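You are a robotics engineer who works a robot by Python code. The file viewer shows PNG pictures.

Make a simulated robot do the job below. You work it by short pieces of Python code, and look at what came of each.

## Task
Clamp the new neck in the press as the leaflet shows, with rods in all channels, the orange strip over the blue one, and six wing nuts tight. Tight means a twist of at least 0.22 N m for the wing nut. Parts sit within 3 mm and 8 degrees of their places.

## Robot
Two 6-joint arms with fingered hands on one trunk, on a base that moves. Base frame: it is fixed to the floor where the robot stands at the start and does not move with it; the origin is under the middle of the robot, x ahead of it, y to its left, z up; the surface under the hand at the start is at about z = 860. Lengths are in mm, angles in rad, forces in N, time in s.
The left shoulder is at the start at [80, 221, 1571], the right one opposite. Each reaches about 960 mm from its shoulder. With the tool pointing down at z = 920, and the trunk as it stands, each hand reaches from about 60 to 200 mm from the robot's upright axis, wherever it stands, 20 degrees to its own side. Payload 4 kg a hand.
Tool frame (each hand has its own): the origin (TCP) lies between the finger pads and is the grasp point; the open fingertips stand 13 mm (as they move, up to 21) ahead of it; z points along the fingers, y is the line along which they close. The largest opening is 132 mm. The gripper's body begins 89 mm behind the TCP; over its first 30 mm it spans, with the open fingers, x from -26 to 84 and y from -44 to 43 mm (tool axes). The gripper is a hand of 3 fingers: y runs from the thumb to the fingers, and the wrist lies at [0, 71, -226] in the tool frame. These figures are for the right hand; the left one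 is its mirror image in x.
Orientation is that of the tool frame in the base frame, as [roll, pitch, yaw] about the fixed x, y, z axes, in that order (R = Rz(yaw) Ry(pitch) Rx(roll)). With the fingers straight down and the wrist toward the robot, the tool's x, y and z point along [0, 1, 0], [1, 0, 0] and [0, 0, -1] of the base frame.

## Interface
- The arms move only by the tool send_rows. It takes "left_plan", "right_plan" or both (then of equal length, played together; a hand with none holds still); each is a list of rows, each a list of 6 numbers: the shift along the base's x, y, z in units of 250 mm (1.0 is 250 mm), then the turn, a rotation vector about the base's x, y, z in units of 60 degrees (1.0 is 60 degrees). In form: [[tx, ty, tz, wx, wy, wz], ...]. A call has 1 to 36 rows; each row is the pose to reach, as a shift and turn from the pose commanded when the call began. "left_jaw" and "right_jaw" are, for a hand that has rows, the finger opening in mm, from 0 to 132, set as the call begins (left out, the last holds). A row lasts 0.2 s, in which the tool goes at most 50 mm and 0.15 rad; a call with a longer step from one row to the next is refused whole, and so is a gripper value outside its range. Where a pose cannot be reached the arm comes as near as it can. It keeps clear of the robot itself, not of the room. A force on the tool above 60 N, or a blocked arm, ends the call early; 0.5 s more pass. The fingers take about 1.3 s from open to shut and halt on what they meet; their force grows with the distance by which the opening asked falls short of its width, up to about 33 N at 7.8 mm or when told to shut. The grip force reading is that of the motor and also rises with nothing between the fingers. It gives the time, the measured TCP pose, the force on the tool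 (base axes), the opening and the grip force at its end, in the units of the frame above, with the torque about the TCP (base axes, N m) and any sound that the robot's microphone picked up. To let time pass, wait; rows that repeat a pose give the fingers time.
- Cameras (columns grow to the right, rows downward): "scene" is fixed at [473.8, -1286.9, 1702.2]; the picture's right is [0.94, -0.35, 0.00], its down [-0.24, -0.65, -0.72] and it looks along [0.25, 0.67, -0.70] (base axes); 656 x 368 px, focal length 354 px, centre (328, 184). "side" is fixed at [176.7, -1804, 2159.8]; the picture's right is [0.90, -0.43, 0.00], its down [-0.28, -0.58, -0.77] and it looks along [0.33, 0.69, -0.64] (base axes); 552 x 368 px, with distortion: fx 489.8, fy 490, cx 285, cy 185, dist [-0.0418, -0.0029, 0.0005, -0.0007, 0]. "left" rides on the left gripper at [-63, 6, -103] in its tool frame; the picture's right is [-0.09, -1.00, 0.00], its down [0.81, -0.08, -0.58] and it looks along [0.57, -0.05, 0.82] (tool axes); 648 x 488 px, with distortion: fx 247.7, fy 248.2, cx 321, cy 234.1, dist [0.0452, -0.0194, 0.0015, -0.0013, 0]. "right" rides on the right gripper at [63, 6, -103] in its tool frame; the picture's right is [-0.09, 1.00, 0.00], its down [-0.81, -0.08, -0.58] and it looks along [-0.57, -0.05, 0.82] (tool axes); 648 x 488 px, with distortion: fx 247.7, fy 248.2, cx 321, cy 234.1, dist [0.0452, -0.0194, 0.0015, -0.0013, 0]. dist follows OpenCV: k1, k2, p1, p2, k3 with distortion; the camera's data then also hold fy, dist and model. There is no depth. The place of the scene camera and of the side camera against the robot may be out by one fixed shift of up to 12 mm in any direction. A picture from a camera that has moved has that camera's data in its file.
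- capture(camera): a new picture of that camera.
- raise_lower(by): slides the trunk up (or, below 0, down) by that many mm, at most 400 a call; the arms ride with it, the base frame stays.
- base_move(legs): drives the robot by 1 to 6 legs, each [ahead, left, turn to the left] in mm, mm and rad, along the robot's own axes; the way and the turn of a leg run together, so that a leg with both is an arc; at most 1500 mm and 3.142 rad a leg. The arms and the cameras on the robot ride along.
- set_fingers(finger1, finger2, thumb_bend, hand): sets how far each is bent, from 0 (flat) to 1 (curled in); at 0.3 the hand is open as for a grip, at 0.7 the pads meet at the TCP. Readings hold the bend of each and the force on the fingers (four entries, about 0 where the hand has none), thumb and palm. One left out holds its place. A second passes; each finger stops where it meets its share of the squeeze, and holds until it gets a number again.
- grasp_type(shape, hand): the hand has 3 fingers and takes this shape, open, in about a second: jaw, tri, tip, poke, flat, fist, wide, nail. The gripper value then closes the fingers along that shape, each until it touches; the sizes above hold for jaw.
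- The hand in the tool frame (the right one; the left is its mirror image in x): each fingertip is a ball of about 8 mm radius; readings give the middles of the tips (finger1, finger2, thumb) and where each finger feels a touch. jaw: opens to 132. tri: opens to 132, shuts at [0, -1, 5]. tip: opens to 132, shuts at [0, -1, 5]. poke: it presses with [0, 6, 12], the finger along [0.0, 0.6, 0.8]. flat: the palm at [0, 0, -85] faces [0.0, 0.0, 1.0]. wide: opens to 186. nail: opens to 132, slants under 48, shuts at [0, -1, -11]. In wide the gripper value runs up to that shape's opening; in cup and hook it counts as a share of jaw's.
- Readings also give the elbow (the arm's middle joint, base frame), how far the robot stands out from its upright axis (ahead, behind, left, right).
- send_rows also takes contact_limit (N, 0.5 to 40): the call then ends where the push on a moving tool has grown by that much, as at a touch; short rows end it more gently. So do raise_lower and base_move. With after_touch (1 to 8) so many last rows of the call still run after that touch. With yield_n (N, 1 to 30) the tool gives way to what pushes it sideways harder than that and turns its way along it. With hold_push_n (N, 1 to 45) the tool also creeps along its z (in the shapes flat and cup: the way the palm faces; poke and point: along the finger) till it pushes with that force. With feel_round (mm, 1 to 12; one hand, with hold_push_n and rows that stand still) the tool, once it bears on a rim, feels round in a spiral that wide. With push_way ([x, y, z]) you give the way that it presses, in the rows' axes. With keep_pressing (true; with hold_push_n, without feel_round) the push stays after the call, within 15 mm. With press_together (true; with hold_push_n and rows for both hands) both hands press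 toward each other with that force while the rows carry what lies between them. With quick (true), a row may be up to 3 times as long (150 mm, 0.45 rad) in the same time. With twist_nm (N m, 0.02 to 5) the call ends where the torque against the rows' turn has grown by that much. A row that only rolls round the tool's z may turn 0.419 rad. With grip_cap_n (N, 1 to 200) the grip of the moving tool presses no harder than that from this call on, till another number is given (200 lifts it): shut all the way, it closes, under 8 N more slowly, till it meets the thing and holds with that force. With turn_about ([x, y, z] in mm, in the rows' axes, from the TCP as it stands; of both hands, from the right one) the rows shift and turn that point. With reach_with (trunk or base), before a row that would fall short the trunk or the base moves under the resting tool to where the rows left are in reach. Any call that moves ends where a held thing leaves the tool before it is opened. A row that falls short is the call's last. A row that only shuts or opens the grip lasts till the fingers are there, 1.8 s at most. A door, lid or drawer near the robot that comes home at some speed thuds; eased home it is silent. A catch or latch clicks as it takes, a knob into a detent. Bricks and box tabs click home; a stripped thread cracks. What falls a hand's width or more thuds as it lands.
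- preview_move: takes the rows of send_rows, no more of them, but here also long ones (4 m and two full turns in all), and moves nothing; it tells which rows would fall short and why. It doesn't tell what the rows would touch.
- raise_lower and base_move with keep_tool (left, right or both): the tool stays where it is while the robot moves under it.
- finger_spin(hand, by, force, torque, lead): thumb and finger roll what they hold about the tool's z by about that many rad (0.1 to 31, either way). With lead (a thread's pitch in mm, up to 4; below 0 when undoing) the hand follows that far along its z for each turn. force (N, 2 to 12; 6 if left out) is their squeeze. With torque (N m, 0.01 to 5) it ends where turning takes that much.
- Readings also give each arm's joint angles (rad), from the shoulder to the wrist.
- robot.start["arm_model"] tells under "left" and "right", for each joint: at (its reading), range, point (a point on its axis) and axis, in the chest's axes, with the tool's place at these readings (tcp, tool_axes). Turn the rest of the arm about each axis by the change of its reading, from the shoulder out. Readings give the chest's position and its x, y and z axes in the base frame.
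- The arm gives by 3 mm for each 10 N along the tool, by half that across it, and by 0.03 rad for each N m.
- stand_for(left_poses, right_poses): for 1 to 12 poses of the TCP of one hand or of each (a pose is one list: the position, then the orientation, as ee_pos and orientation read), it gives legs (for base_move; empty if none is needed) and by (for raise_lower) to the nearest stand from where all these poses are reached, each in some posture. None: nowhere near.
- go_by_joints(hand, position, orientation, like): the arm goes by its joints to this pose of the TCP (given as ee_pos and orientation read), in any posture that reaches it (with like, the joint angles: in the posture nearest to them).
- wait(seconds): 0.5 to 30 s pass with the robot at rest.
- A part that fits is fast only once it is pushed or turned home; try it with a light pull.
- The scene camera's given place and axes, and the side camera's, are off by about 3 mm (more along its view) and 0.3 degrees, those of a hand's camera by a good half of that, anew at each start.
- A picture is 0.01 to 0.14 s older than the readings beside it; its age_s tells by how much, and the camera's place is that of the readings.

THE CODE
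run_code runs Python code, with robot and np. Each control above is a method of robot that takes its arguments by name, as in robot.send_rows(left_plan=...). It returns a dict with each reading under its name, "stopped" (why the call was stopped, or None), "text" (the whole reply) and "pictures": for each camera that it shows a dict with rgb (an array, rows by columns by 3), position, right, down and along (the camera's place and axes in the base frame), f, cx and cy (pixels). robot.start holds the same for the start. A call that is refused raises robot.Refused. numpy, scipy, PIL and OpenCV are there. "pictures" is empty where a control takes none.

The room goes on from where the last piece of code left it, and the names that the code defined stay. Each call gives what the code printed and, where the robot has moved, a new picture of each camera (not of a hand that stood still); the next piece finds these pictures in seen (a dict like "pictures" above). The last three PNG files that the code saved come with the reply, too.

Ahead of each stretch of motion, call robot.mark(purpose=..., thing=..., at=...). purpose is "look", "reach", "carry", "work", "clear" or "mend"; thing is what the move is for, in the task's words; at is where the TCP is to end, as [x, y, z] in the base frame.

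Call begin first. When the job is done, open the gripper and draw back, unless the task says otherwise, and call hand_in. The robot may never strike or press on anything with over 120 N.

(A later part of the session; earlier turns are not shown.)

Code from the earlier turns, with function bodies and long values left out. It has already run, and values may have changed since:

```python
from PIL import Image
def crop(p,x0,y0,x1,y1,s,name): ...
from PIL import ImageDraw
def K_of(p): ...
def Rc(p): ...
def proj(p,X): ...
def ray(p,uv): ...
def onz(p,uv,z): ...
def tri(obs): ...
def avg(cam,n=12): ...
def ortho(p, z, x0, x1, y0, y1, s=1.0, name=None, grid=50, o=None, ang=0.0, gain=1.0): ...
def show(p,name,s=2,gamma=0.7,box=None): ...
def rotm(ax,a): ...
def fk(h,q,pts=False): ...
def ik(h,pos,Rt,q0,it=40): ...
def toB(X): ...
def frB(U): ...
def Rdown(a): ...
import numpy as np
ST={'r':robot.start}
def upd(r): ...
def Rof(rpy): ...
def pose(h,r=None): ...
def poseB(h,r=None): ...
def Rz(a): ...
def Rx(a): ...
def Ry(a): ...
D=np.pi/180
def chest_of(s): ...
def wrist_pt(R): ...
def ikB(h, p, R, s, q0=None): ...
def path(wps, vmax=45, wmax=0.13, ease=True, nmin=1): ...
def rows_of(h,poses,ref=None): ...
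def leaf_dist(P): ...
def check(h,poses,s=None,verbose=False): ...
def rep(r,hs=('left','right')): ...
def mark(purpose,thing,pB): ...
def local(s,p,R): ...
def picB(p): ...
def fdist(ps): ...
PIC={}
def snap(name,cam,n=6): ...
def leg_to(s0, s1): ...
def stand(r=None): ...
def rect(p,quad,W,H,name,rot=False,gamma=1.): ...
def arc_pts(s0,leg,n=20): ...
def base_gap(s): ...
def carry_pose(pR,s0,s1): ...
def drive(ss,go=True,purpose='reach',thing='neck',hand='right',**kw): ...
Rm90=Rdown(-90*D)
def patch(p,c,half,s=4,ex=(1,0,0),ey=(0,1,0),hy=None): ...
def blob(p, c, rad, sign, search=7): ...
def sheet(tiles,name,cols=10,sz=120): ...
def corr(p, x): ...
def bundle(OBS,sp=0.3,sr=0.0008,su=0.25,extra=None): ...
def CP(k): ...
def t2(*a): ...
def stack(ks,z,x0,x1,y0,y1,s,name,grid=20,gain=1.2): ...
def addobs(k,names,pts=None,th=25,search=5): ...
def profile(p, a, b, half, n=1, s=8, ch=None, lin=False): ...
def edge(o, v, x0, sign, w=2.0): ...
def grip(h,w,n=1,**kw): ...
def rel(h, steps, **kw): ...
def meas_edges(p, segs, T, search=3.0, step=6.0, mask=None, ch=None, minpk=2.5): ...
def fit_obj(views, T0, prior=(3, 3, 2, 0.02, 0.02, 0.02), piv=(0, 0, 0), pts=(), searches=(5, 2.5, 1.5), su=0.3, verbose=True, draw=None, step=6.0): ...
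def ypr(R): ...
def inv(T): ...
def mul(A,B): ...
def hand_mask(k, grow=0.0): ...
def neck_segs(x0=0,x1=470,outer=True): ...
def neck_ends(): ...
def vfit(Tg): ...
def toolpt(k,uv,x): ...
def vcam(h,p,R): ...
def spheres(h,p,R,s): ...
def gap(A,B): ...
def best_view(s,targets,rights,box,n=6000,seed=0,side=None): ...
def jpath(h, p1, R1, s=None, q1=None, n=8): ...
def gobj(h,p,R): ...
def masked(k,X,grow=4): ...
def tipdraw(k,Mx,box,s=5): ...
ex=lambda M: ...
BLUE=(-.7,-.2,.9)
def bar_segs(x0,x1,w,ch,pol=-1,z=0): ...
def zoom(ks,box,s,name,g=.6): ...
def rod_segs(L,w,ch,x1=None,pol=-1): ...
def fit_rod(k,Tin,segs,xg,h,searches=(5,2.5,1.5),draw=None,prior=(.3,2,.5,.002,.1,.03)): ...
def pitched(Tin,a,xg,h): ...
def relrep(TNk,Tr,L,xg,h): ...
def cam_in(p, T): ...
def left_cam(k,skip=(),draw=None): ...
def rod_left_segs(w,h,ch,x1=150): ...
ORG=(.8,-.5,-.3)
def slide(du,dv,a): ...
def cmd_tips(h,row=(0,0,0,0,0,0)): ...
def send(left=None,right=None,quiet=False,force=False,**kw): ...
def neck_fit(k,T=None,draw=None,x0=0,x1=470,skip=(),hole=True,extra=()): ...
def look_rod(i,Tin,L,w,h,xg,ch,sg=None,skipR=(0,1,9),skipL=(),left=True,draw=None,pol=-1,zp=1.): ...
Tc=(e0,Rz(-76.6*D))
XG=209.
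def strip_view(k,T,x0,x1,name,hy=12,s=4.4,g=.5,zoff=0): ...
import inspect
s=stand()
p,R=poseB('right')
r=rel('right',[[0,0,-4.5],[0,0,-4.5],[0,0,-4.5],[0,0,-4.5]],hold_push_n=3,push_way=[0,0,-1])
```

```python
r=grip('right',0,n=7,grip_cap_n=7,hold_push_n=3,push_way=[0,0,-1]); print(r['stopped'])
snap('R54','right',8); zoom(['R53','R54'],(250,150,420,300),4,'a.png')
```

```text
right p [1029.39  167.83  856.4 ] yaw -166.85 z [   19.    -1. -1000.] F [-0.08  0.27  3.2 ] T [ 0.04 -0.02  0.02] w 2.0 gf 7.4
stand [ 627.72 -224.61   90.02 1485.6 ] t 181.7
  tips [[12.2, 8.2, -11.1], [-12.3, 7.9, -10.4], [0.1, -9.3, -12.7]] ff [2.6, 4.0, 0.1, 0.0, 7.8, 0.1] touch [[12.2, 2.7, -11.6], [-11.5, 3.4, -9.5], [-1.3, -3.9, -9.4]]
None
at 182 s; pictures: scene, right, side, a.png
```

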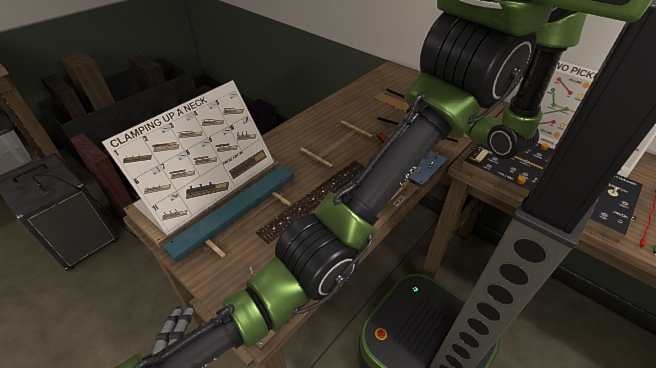

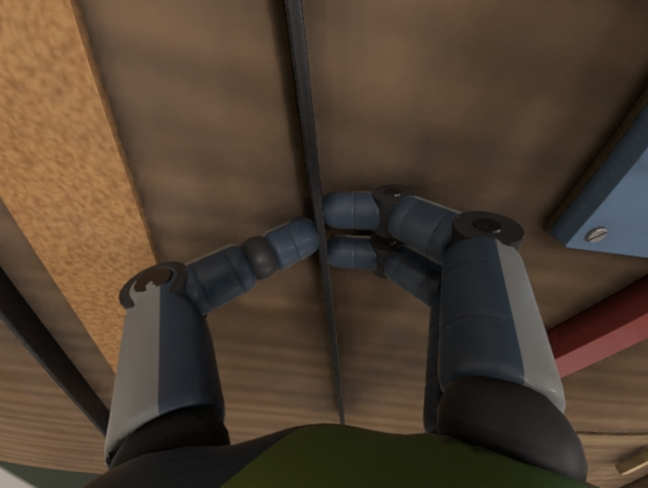

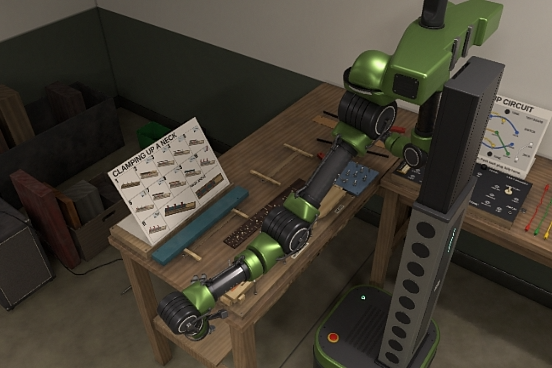

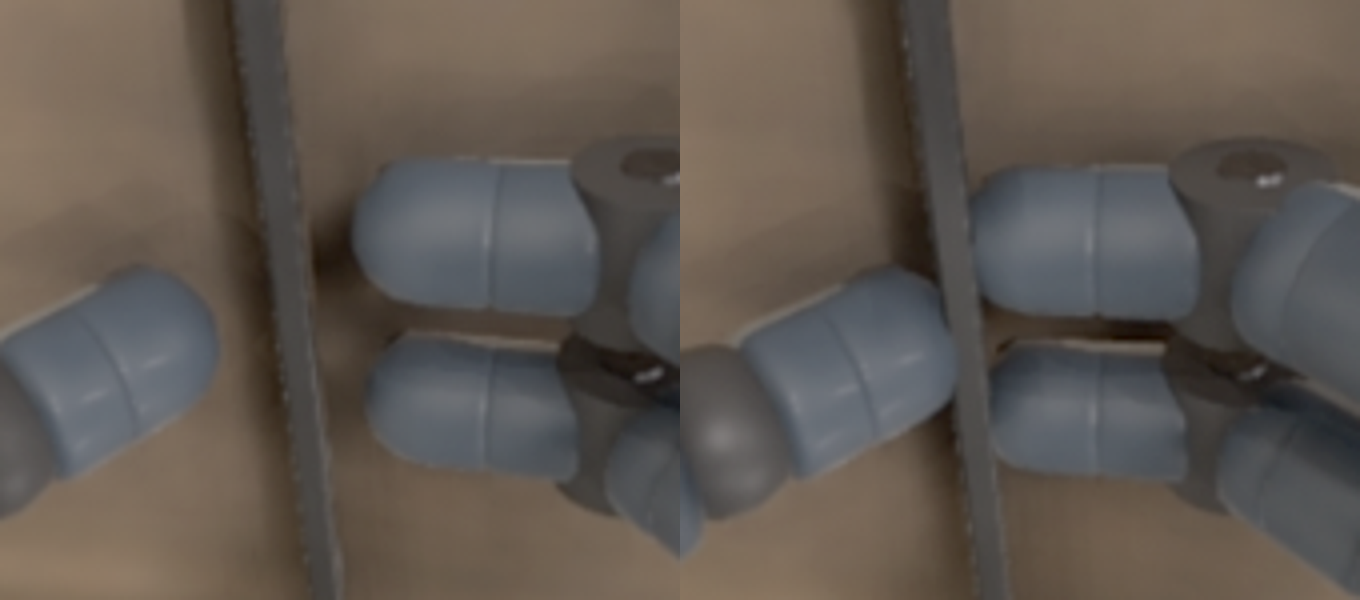

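```python
mark('carry','carbon rod',[312.4,102.5,935])
r=rel('right',[[0,0,6],[0,0,14],[0,0,24],[0,0,40]])
print(r['right_fingertips'],r['right_touch'],r['right_finger forces'])
snap('R55','right',8)
G=poseB('right',PIC['R54']['st'])
Tc0=(Tc[0]+Tc[1]@np.array([-1.5,0,0]),Tc[1])
Tin=mul(inv(G),Tc0); print(Tin[0]+Tin[1]@[210.5,0,0],ypr(Tin[1]))
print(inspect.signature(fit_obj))
sgc=rod_segs(338,4.4,None) if False else None
print(BLUE,ORG)
show(PIC['R55'],'a.png',2)
```

```text
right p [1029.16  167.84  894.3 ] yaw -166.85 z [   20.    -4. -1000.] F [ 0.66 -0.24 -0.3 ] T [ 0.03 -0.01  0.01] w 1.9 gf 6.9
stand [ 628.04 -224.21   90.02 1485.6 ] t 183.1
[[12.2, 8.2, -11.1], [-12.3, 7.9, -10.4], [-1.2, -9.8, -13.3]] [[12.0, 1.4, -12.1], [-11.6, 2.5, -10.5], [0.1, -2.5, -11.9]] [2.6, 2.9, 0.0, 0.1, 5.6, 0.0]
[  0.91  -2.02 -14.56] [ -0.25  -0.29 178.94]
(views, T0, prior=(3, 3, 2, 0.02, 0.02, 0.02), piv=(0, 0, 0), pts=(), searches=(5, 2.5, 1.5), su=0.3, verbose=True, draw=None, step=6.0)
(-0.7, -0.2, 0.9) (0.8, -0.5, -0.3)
at 183 s; pictures: scene, right, side, a.png
```

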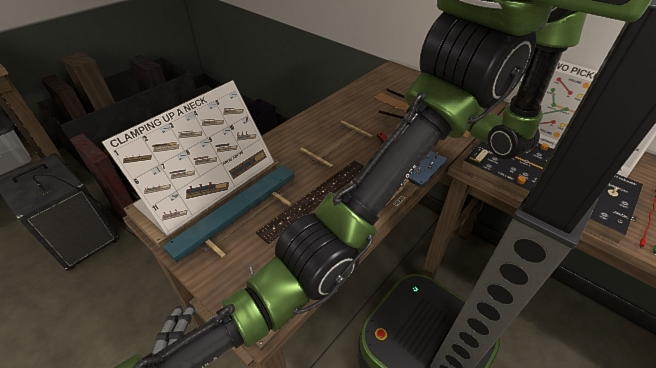

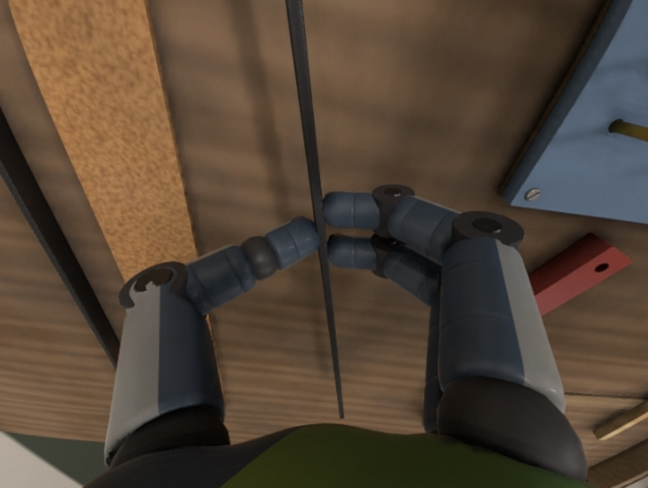

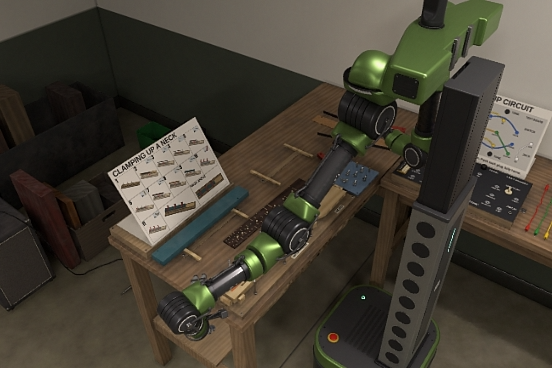

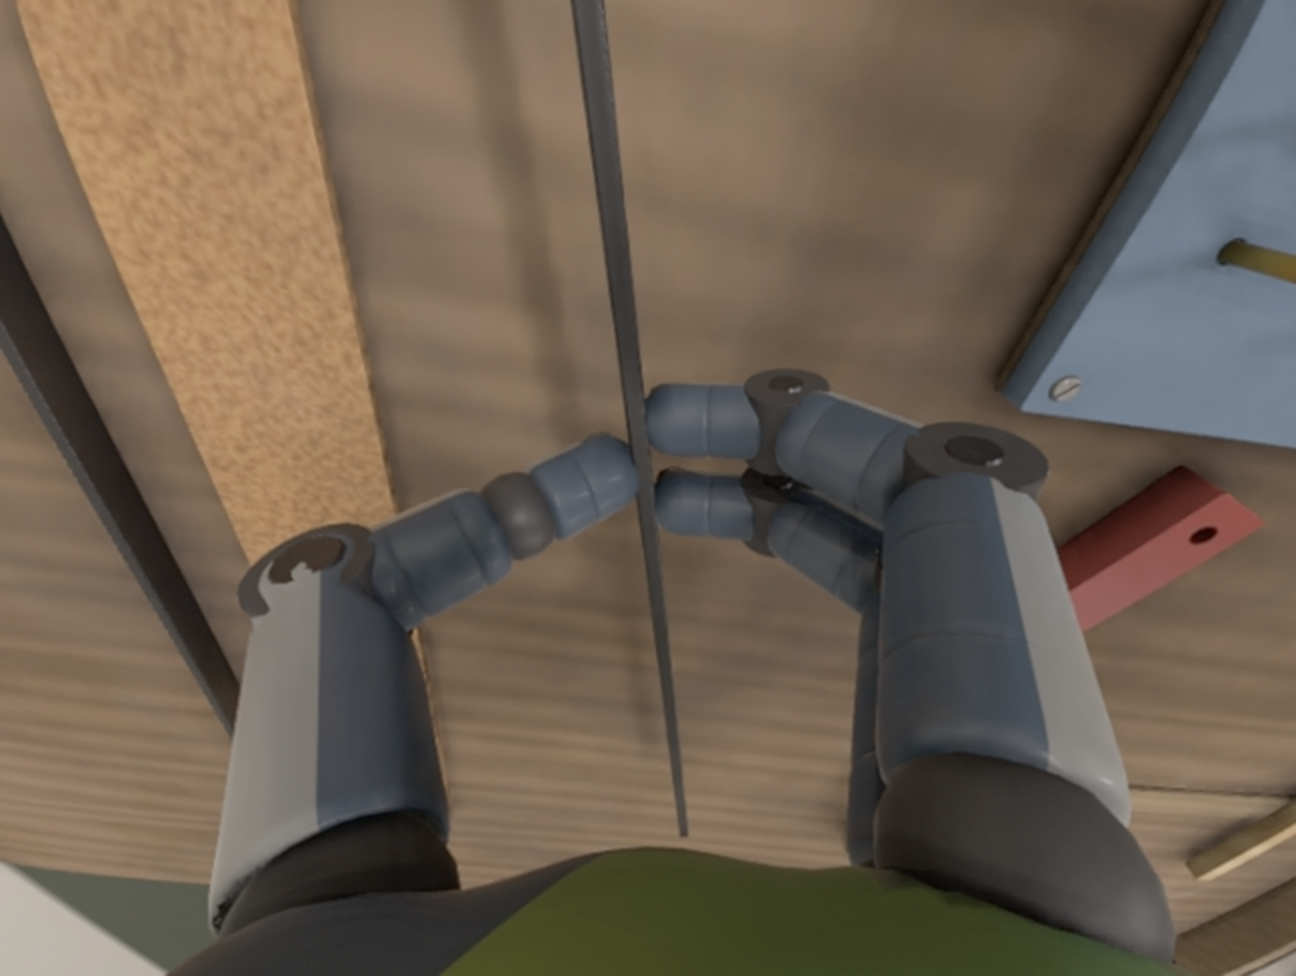

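```python
GRY=(0.6,0.35,0.05)
XG=210.; LC=338.
sgc=rod_segs(LC,4.4,GRY)
print(toolpt('R55',(342,417.5),-209), toolpt('R54',(345,424),-209))
T1,Tin1=fit_rod('R55',pitched(Tin,-1.3*D,XG,11),sgc,XG,11,draw='a.png',prior=(.5,2,.7,.002,.05,.03))
print(Tin1[0],Tin1[0]+Tin1[1]@[XG,0,0],ypr(Tin1[1]))
zoom(['R54','R55'],(320,370,370,440),10,'b.png')
```

```text
[-209.     -3.01  -11.65] [-209.    -1.   -16.2]
  seg res px 0:-0.00(50) | mad 0.68
  dx [ 0.   -1.42 -0.02] drot deg [ 0.   -0.08  0.47]
[-209.66    2.13  -10.63] [  0.28  -0.6  -14.57] [ -0.75   1.08 178.93]
at 183 s; pictures: a.png, b.png
```

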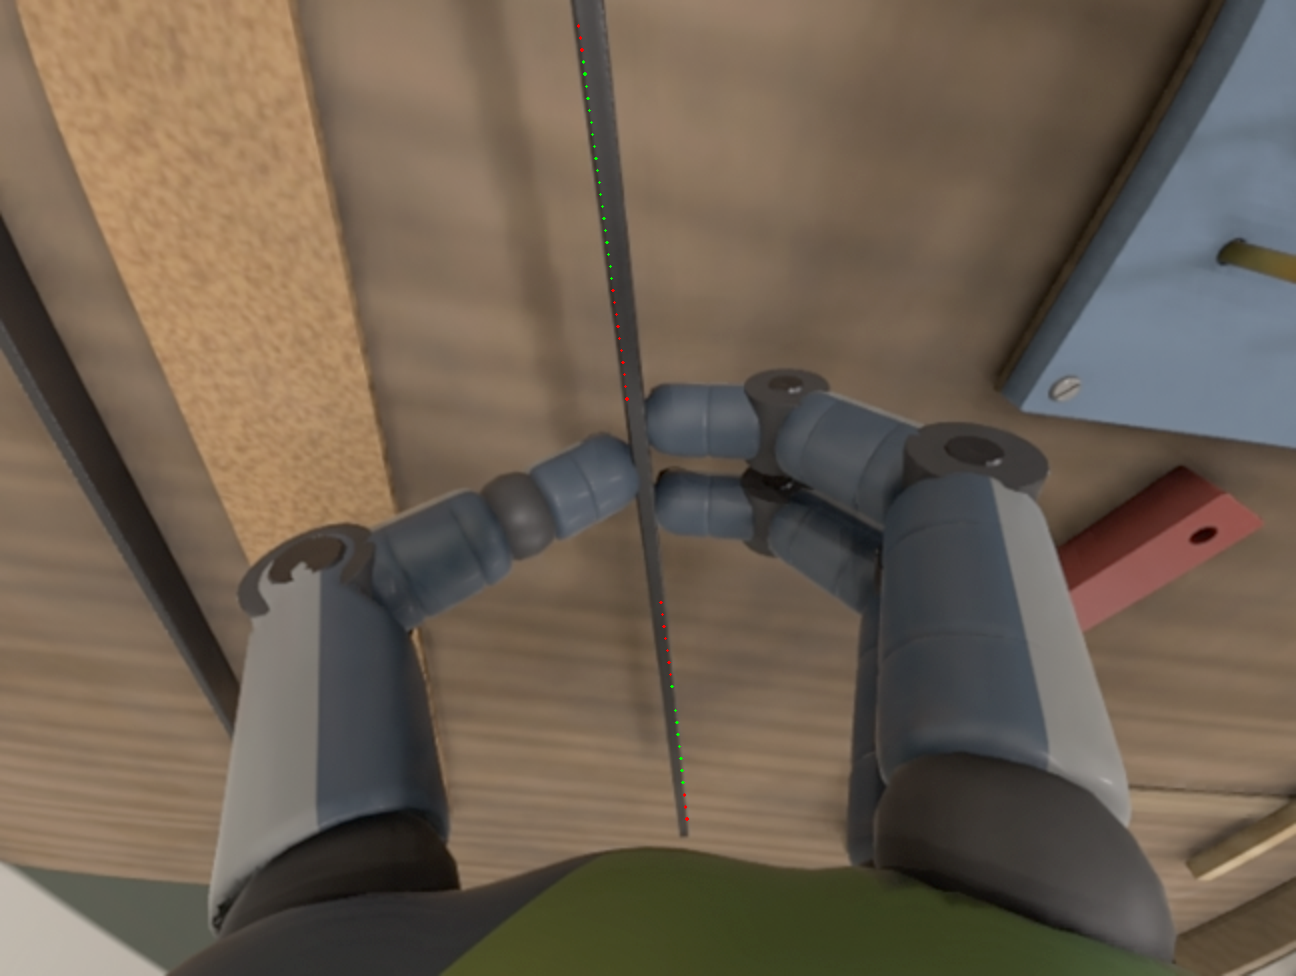

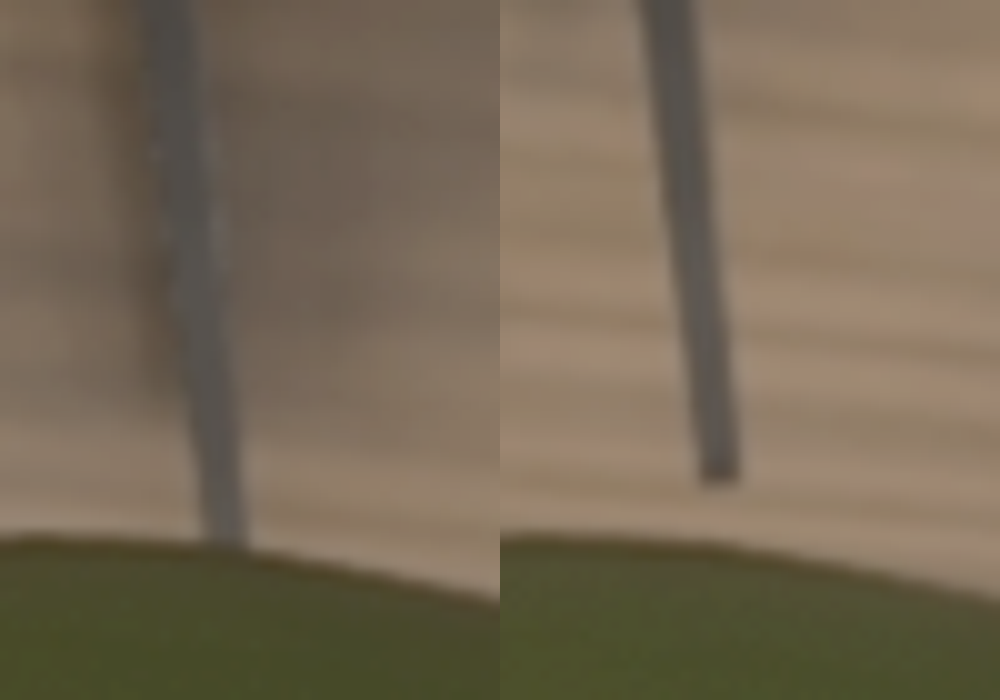

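```python
RED=(1,0.2,-0.5)
sgc=rod_segs(LC,4.4,RED,pol=1)
T1,Tin1=fit_rod('R55',pitched(Tin,-1.3*D,XG,11),sgc,XG,11,draw='a.png',prior=(.5,2,.7,.002,.05,.03))
print(Tin1[0],Tin1[0]+Tin1[1]@[XG,0,0],ypr(Tin1[1]))
zoom(['R54','R55'],(270,0,350,120),8,'b.png')
```

```text
seg res px 0:0.09(60) 1:0.11(54) | mad 0.11
  dx [ 0.    0.39 -0.31] drot deg [-0.   -1.07 -0.67]
[-209.67   -3.76   -6.57] [  0.19  -2.4  -14.24] [  0.37   2.09 178.95]
at 183 s; pictures: a.png, b.png
```

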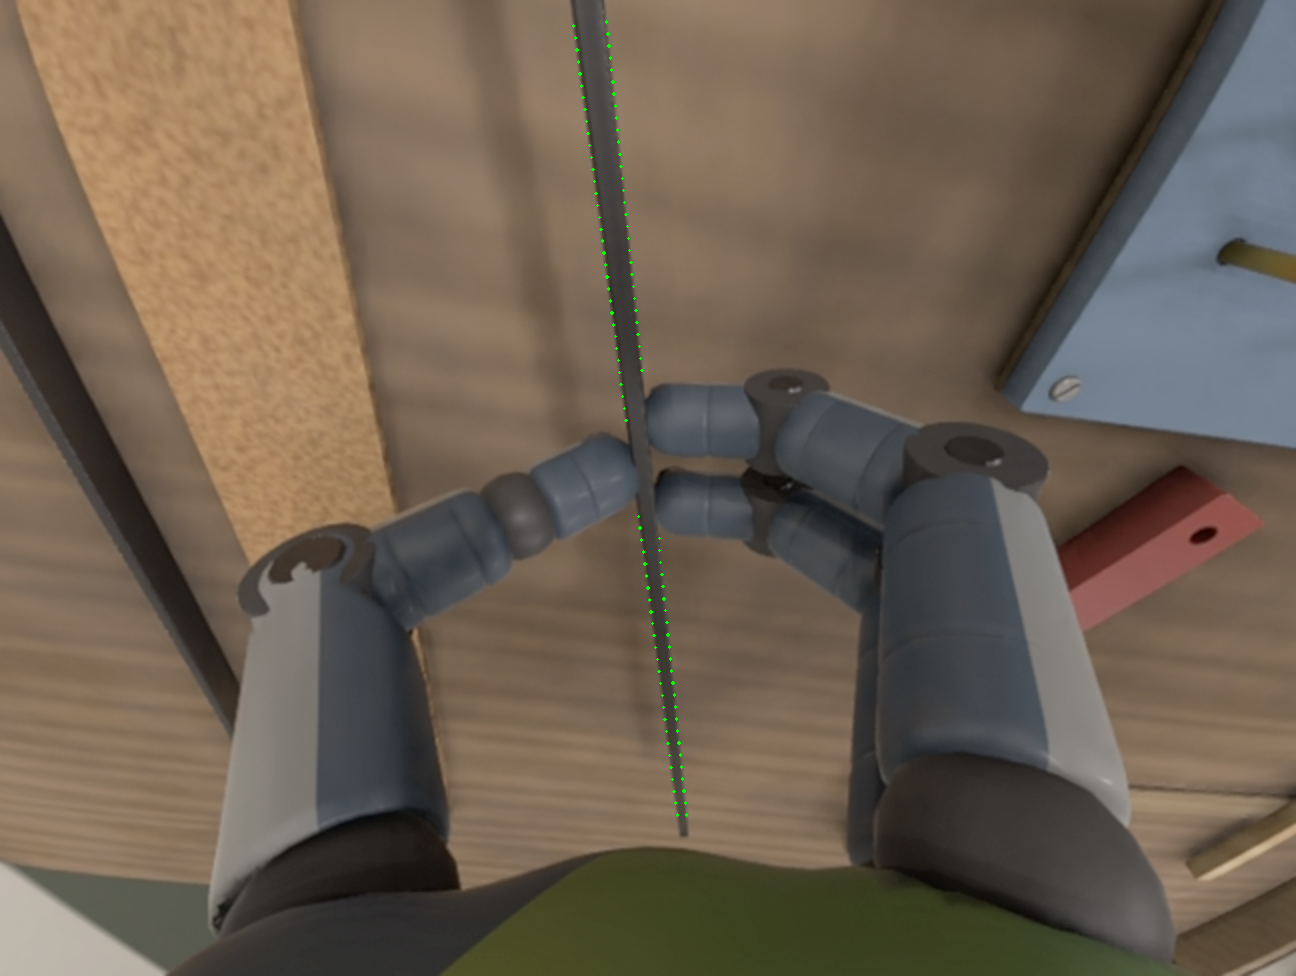

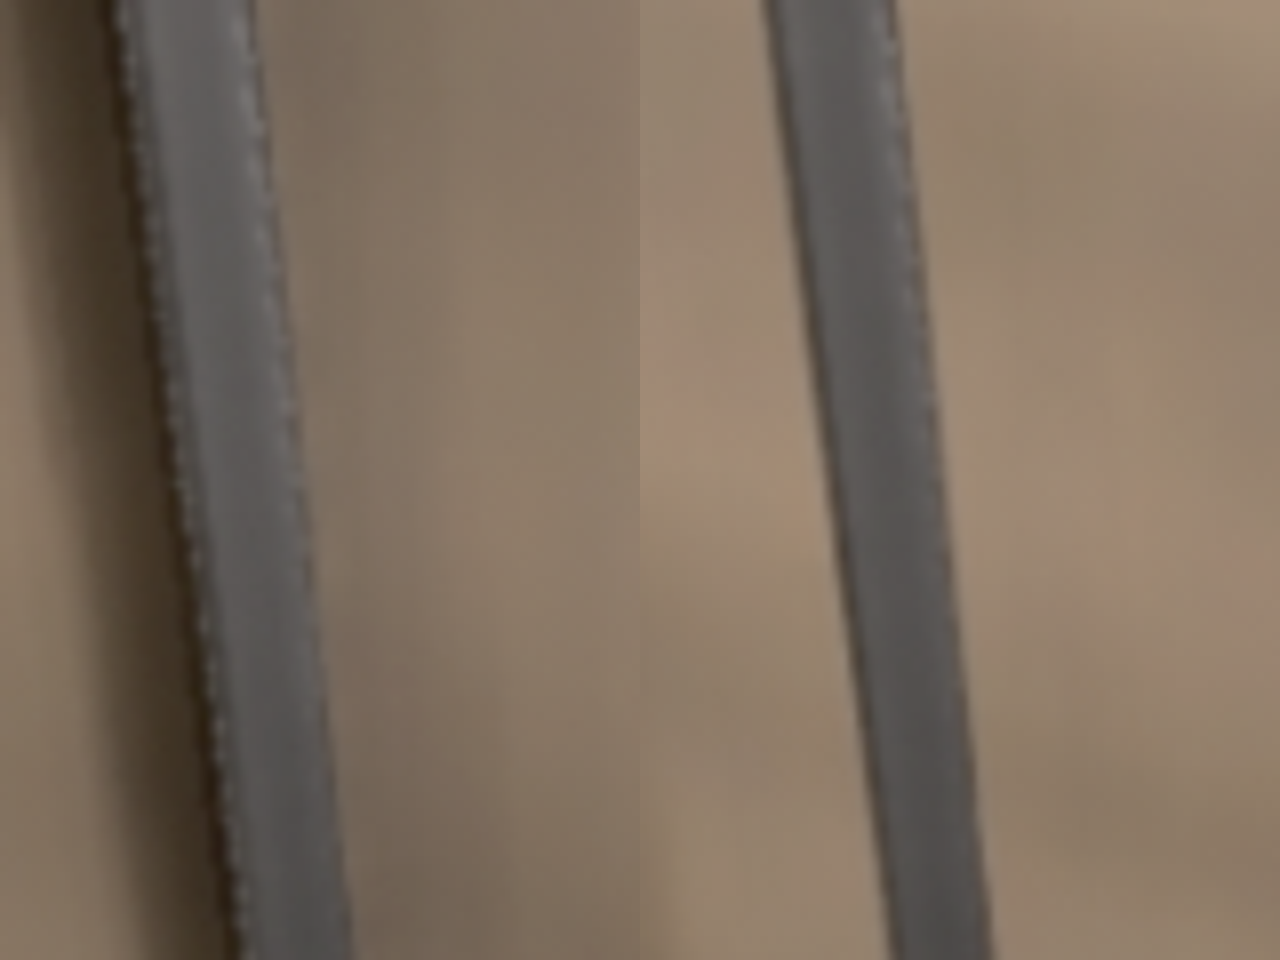

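```python
p,R=poseB('right')
Rt=Rm90@Rx(1.0*D)
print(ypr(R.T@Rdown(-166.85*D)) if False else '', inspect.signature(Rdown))
print(Rdown(-90), Rdown(-90*D))
```

```text
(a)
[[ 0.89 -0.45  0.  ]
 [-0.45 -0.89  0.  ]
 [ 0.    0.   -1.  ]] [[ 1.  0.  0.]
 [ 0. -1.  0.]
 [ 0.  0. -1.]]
at 183 s; pictures: none, as the robot has not moved
```

```python
p,R=poseB('right')
wps=[(p,R),([1005,160,960],Rdown(-160*D)),([860,125,1005],Rdown(-135*D)),([600,102,1008],Rdown(-100*D)),([400,100,1005],Rm90),([322,100,990],Rm90),([313,100,960],Rm90),([313,100,930],Rm90)]
wps=[(np.array(a,float),b) for a,b in wps]
ps=path(wps,vmax=42,wmax=0.1); print(len(ps)); check('right',ps,verbose=False)
r=send(right=ps)
print(r['right_touch'],r['right_finger forces'])
snap('R56','right',10); snap('L56','left',10)
zoom(['L56'],(300,0,460,150),7,'a.png'); show(PIC['R56'],'b.png',2)
```

```text
22
right 22 rows: joint margin 0.19, stretch left 68, leaflet gap 256, arm lowest z 1040, max dq 0.19
right p [313.7  100.04 930.  ] yaw -90.20 z [   -4.     4. -1000.] F [-0.33  0.86 -0.5 ] T [-0.02 -0.01  0.  ] w 1.7 gf 7.1
stand [ 625.08 -224.45   90.02 1485.9 ] t 188.1
[[11.9, 2.1, -12.7], [-11.3, 0.8, -12.0], [0.1, -2.8, -12.1]] [2.4, 2.8, 0.0, 0.0, 5.1, 0.0]
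at 188 s; pictures: scene, right, side, a.png, b.png
```

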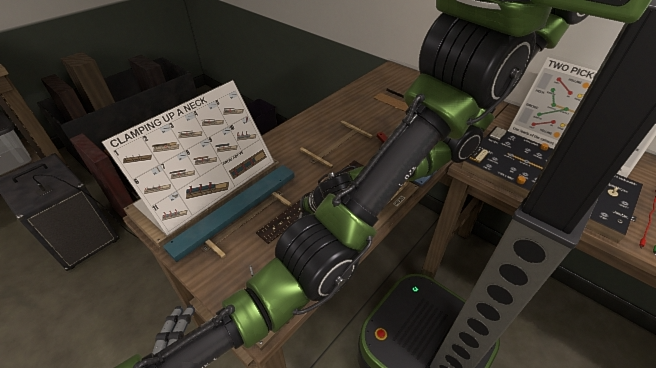

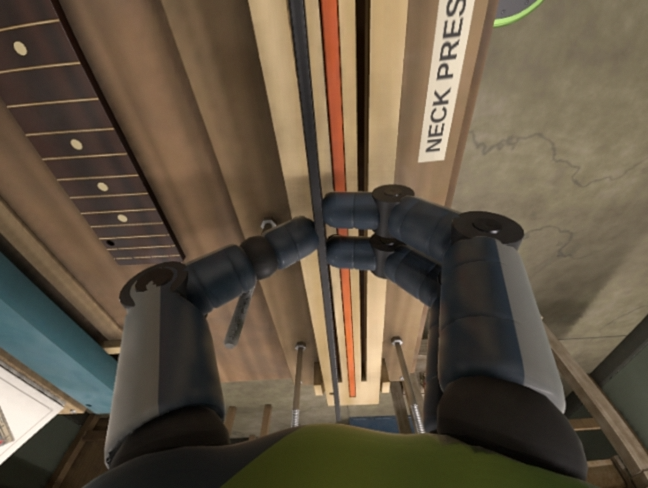

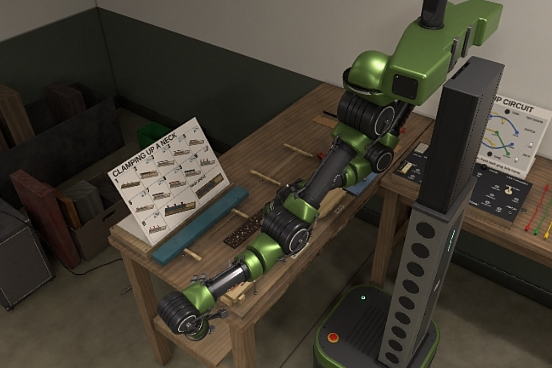

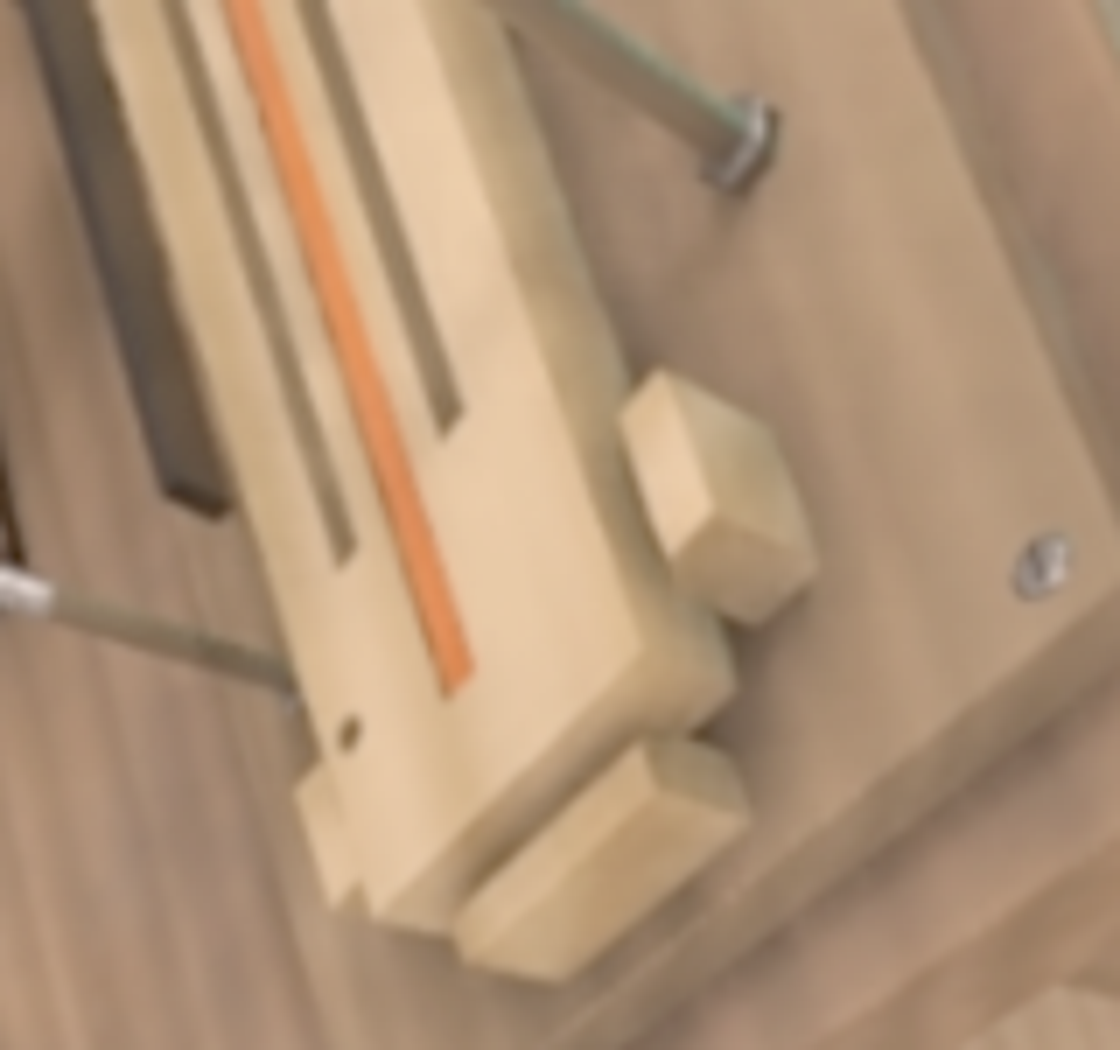

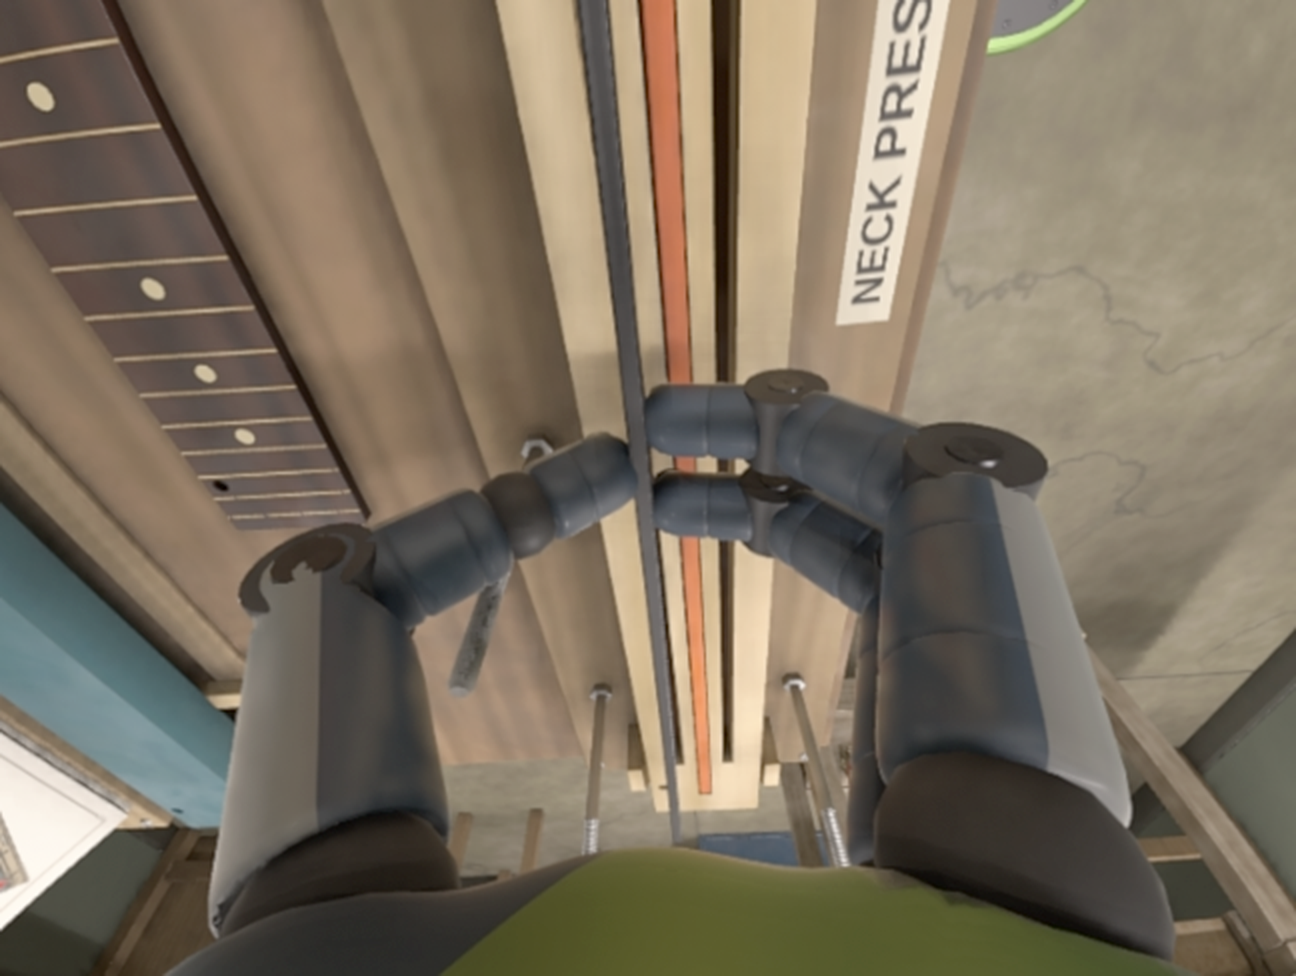

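```python
def look_c(i,Tin,L=338.,w=4.4,h=11.,xg=210.,skipR=(0,1,9,2,3,10,12),skipL=(0,1,9,6),draw=None,roll=.15,leftbot=True,left=True,x1=150):
    kr,kl='R%d'%i,'L%d'%i
    if kr not in PIC: snap(kr,'right',10); snap(kl,'left',10)
    ext=bar_segs(22,415,6.0,ORG)
    Nk=neck_fit(kr,skip=skipR); G=mul(inv(Nk),poseB('right',PIC[kr]['st']))
    Q=mul(G,Tin); pr=cam_in(CP(kr),Nk)
    pl_,_=left_cam(kl,skipL)
    for it in range(2):
        c=Q[1].T@(pr['position']-Q[0])   # camera in the rod's frame
        zb=-h if c[1]>w/2 else 0; zf=-h if c[1]<-w/2 else 0
        sg=[([3,w/2,zb],[L-2,w/2,zb],[0,1,0],1,RED),([3,-w/2,zf],[L-2,-w/2,zf],[0,-1,0],1,RED)]
        V=[(pr,sg,hand_mask(kr,3))]
        if left:
            ls=[([3,w/2,0],[x1,w/2,0],[0,1,0],1,RED),([3,-w/2,-h],[x1,-w/2,-h],[0,0,-1],1,RED),([0,-w/2+.8,-h],[0,w/2-.8,-h],[0,0,-1],1,RED),([0,w/2,-1],[0,w/2,-h+1],[0,1,0],1,RED)]
            V+=[(pl_,ls,hand_mask(kl,3))]
        Q=fit_obj(V,Q,piv=(xg,0,-h/2),prior=(1.5,2,.7,roll,.05,.03),searches=(4,2.5,1.5),draw=draw,step=3.)
    relrep((np.zeros(3),np.eye(3)),Q,L,xg,h)
    return Q,mul(inv(G),Q),G,pl_,pr
def overlay(p,T,box3,crop,s,name,g=.6):
    (x0,x1),(y0,y1),(z0,z1)=box3
    I=Image.fromarray((255*(p['rgb'][crop[1]:crop[3],crop[0]:crop[2]]/255.)**g).astype(np.uint8)).resize((int((crop[2]-crop[0])*s),int((crop[3]-crop[1])*s)),Image.BICUBIC); d=ImageDraw.Draw(I)
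    import itertools
    C=list(itertools.product((x0,x1),(y0,y1),(z0,z1)))
    for a,b in itertools.combinations(C,2):
        if sum(u!=v for u,v in zip(a,b))==1:
            X=T[0]+np.linspace(a,b,30)@T[1].T; uv=(proj(p,X)+.5-crop[:2])*s
            d.line([tuple(x) for x in uv if x[0]>-900],fill=(0,255,0),width=1)
    I.save(name)
Q,Tin2,G,pl_,pr_=look_c(56,Tin1)
print(Tin2[0]+Tin2[1]@[210,0,0],ypr(Tin2[1]))
overlay(pl_,Q,((0,338),(-2.2,2.2),(-11,0)),(300,40,370,100),16,'a.png')
zoom(['L56'],(300,40,370,100),16,'b.png')
```

```text
seg res px 0:-0.52(42) 1:-0.45(43) 2:0.02(57) 3:0.01(46) 4:0.02(7) 5:-0.21(1) | mad 0.10
  seg res px 0:0.00(19) 1:-0.12(18) 2:-0.25(14) 3:0.00(13) 4:-0.04(22) 5:0.04(12) 6:-0.44(1) 7:-0.53(1) 8:0.26(1) | mad 0.07
  seg res px 0:-0.52(35) 1:-0.07(69) | mad 0.74
  seg res px 0:-0.10(20) 1:-0.17(20) 2:-1.51(1) 3:-1.30(2) | mad 0.15
  dx [-1.19 -0.38 -0.11] drot deg [-1.81  3.57  1.96]
  seg res px 0:-0.08(36) 1:-0.08(67) | mad 0.89
  seg res px 0:-0.05(20) 1:-0.12(20) 2:-0.17(1) 3:-0.72(2) | mad 0.12
  dx [-1.33  0.15 -0.2 ] drot deg [-1.42  0.02 -0.  ]
rod bottom in neck frame: left [53.68  8.82 28.39] grip [263.54  12.99  22.26] right [391.46  15.54  18.52] ypr [ 1.14  1.67 -4.02]
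[ -2.    -2.45 -13.91] [ -1.46  -1.56 175.71]
at 188 s; pictures: a.png, b.png
```

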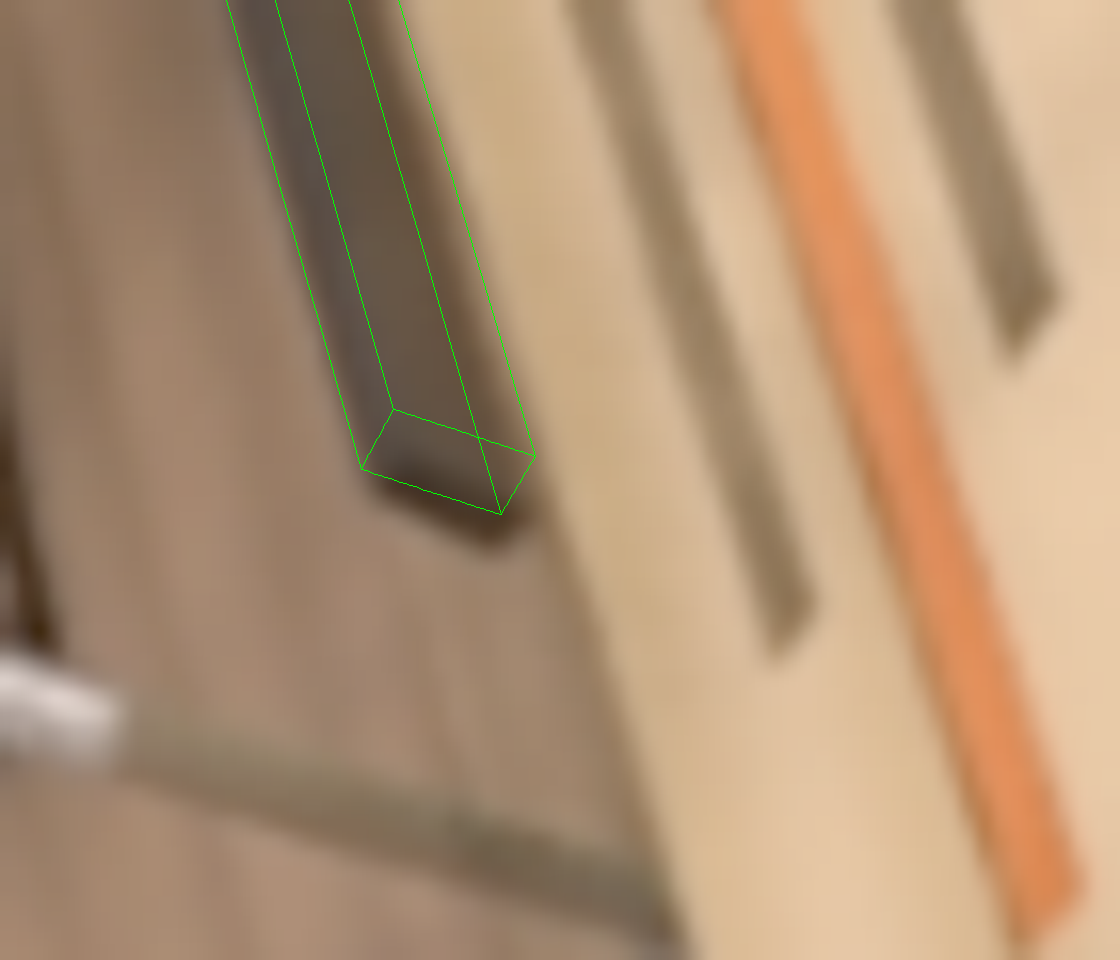

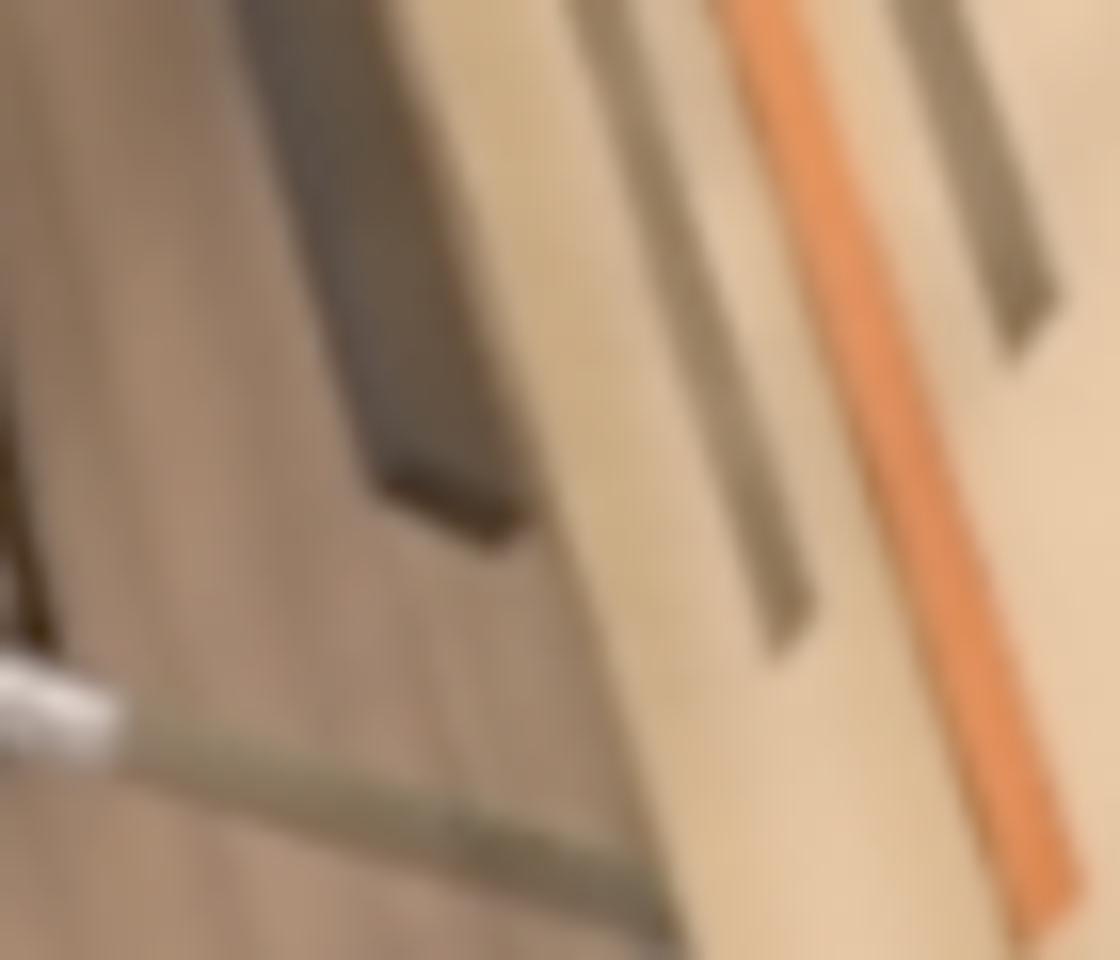

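```python
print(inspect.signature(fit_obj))
import dis
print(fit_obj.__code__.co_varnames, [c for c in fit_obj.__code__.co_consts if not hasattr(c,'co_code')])
zoom(['R55','R56'],(275,0,345,130),9,'a.png')
zoom(['R55','R56'],(310,300,380,430),9,'b.png')
```

```text
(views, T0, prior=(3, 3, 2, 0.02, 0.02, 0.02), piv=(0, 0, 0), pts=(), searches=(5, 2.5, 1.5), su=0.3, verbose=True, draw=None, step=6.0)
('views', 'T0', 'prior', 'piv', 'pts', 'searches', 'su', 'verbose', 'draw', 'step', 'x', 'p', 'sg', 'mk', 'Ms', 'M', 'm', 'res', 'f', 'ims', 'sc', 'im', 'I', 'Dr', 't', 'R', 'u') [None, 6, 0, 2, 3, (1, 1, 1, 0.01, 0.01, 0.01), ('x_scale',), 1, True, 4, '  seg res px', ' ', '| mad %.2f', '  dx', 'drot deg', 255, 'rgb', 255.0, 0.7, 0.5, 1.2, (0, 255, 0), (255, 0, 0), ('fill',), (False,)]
at 188 s; pictures: a.png, b.png
```

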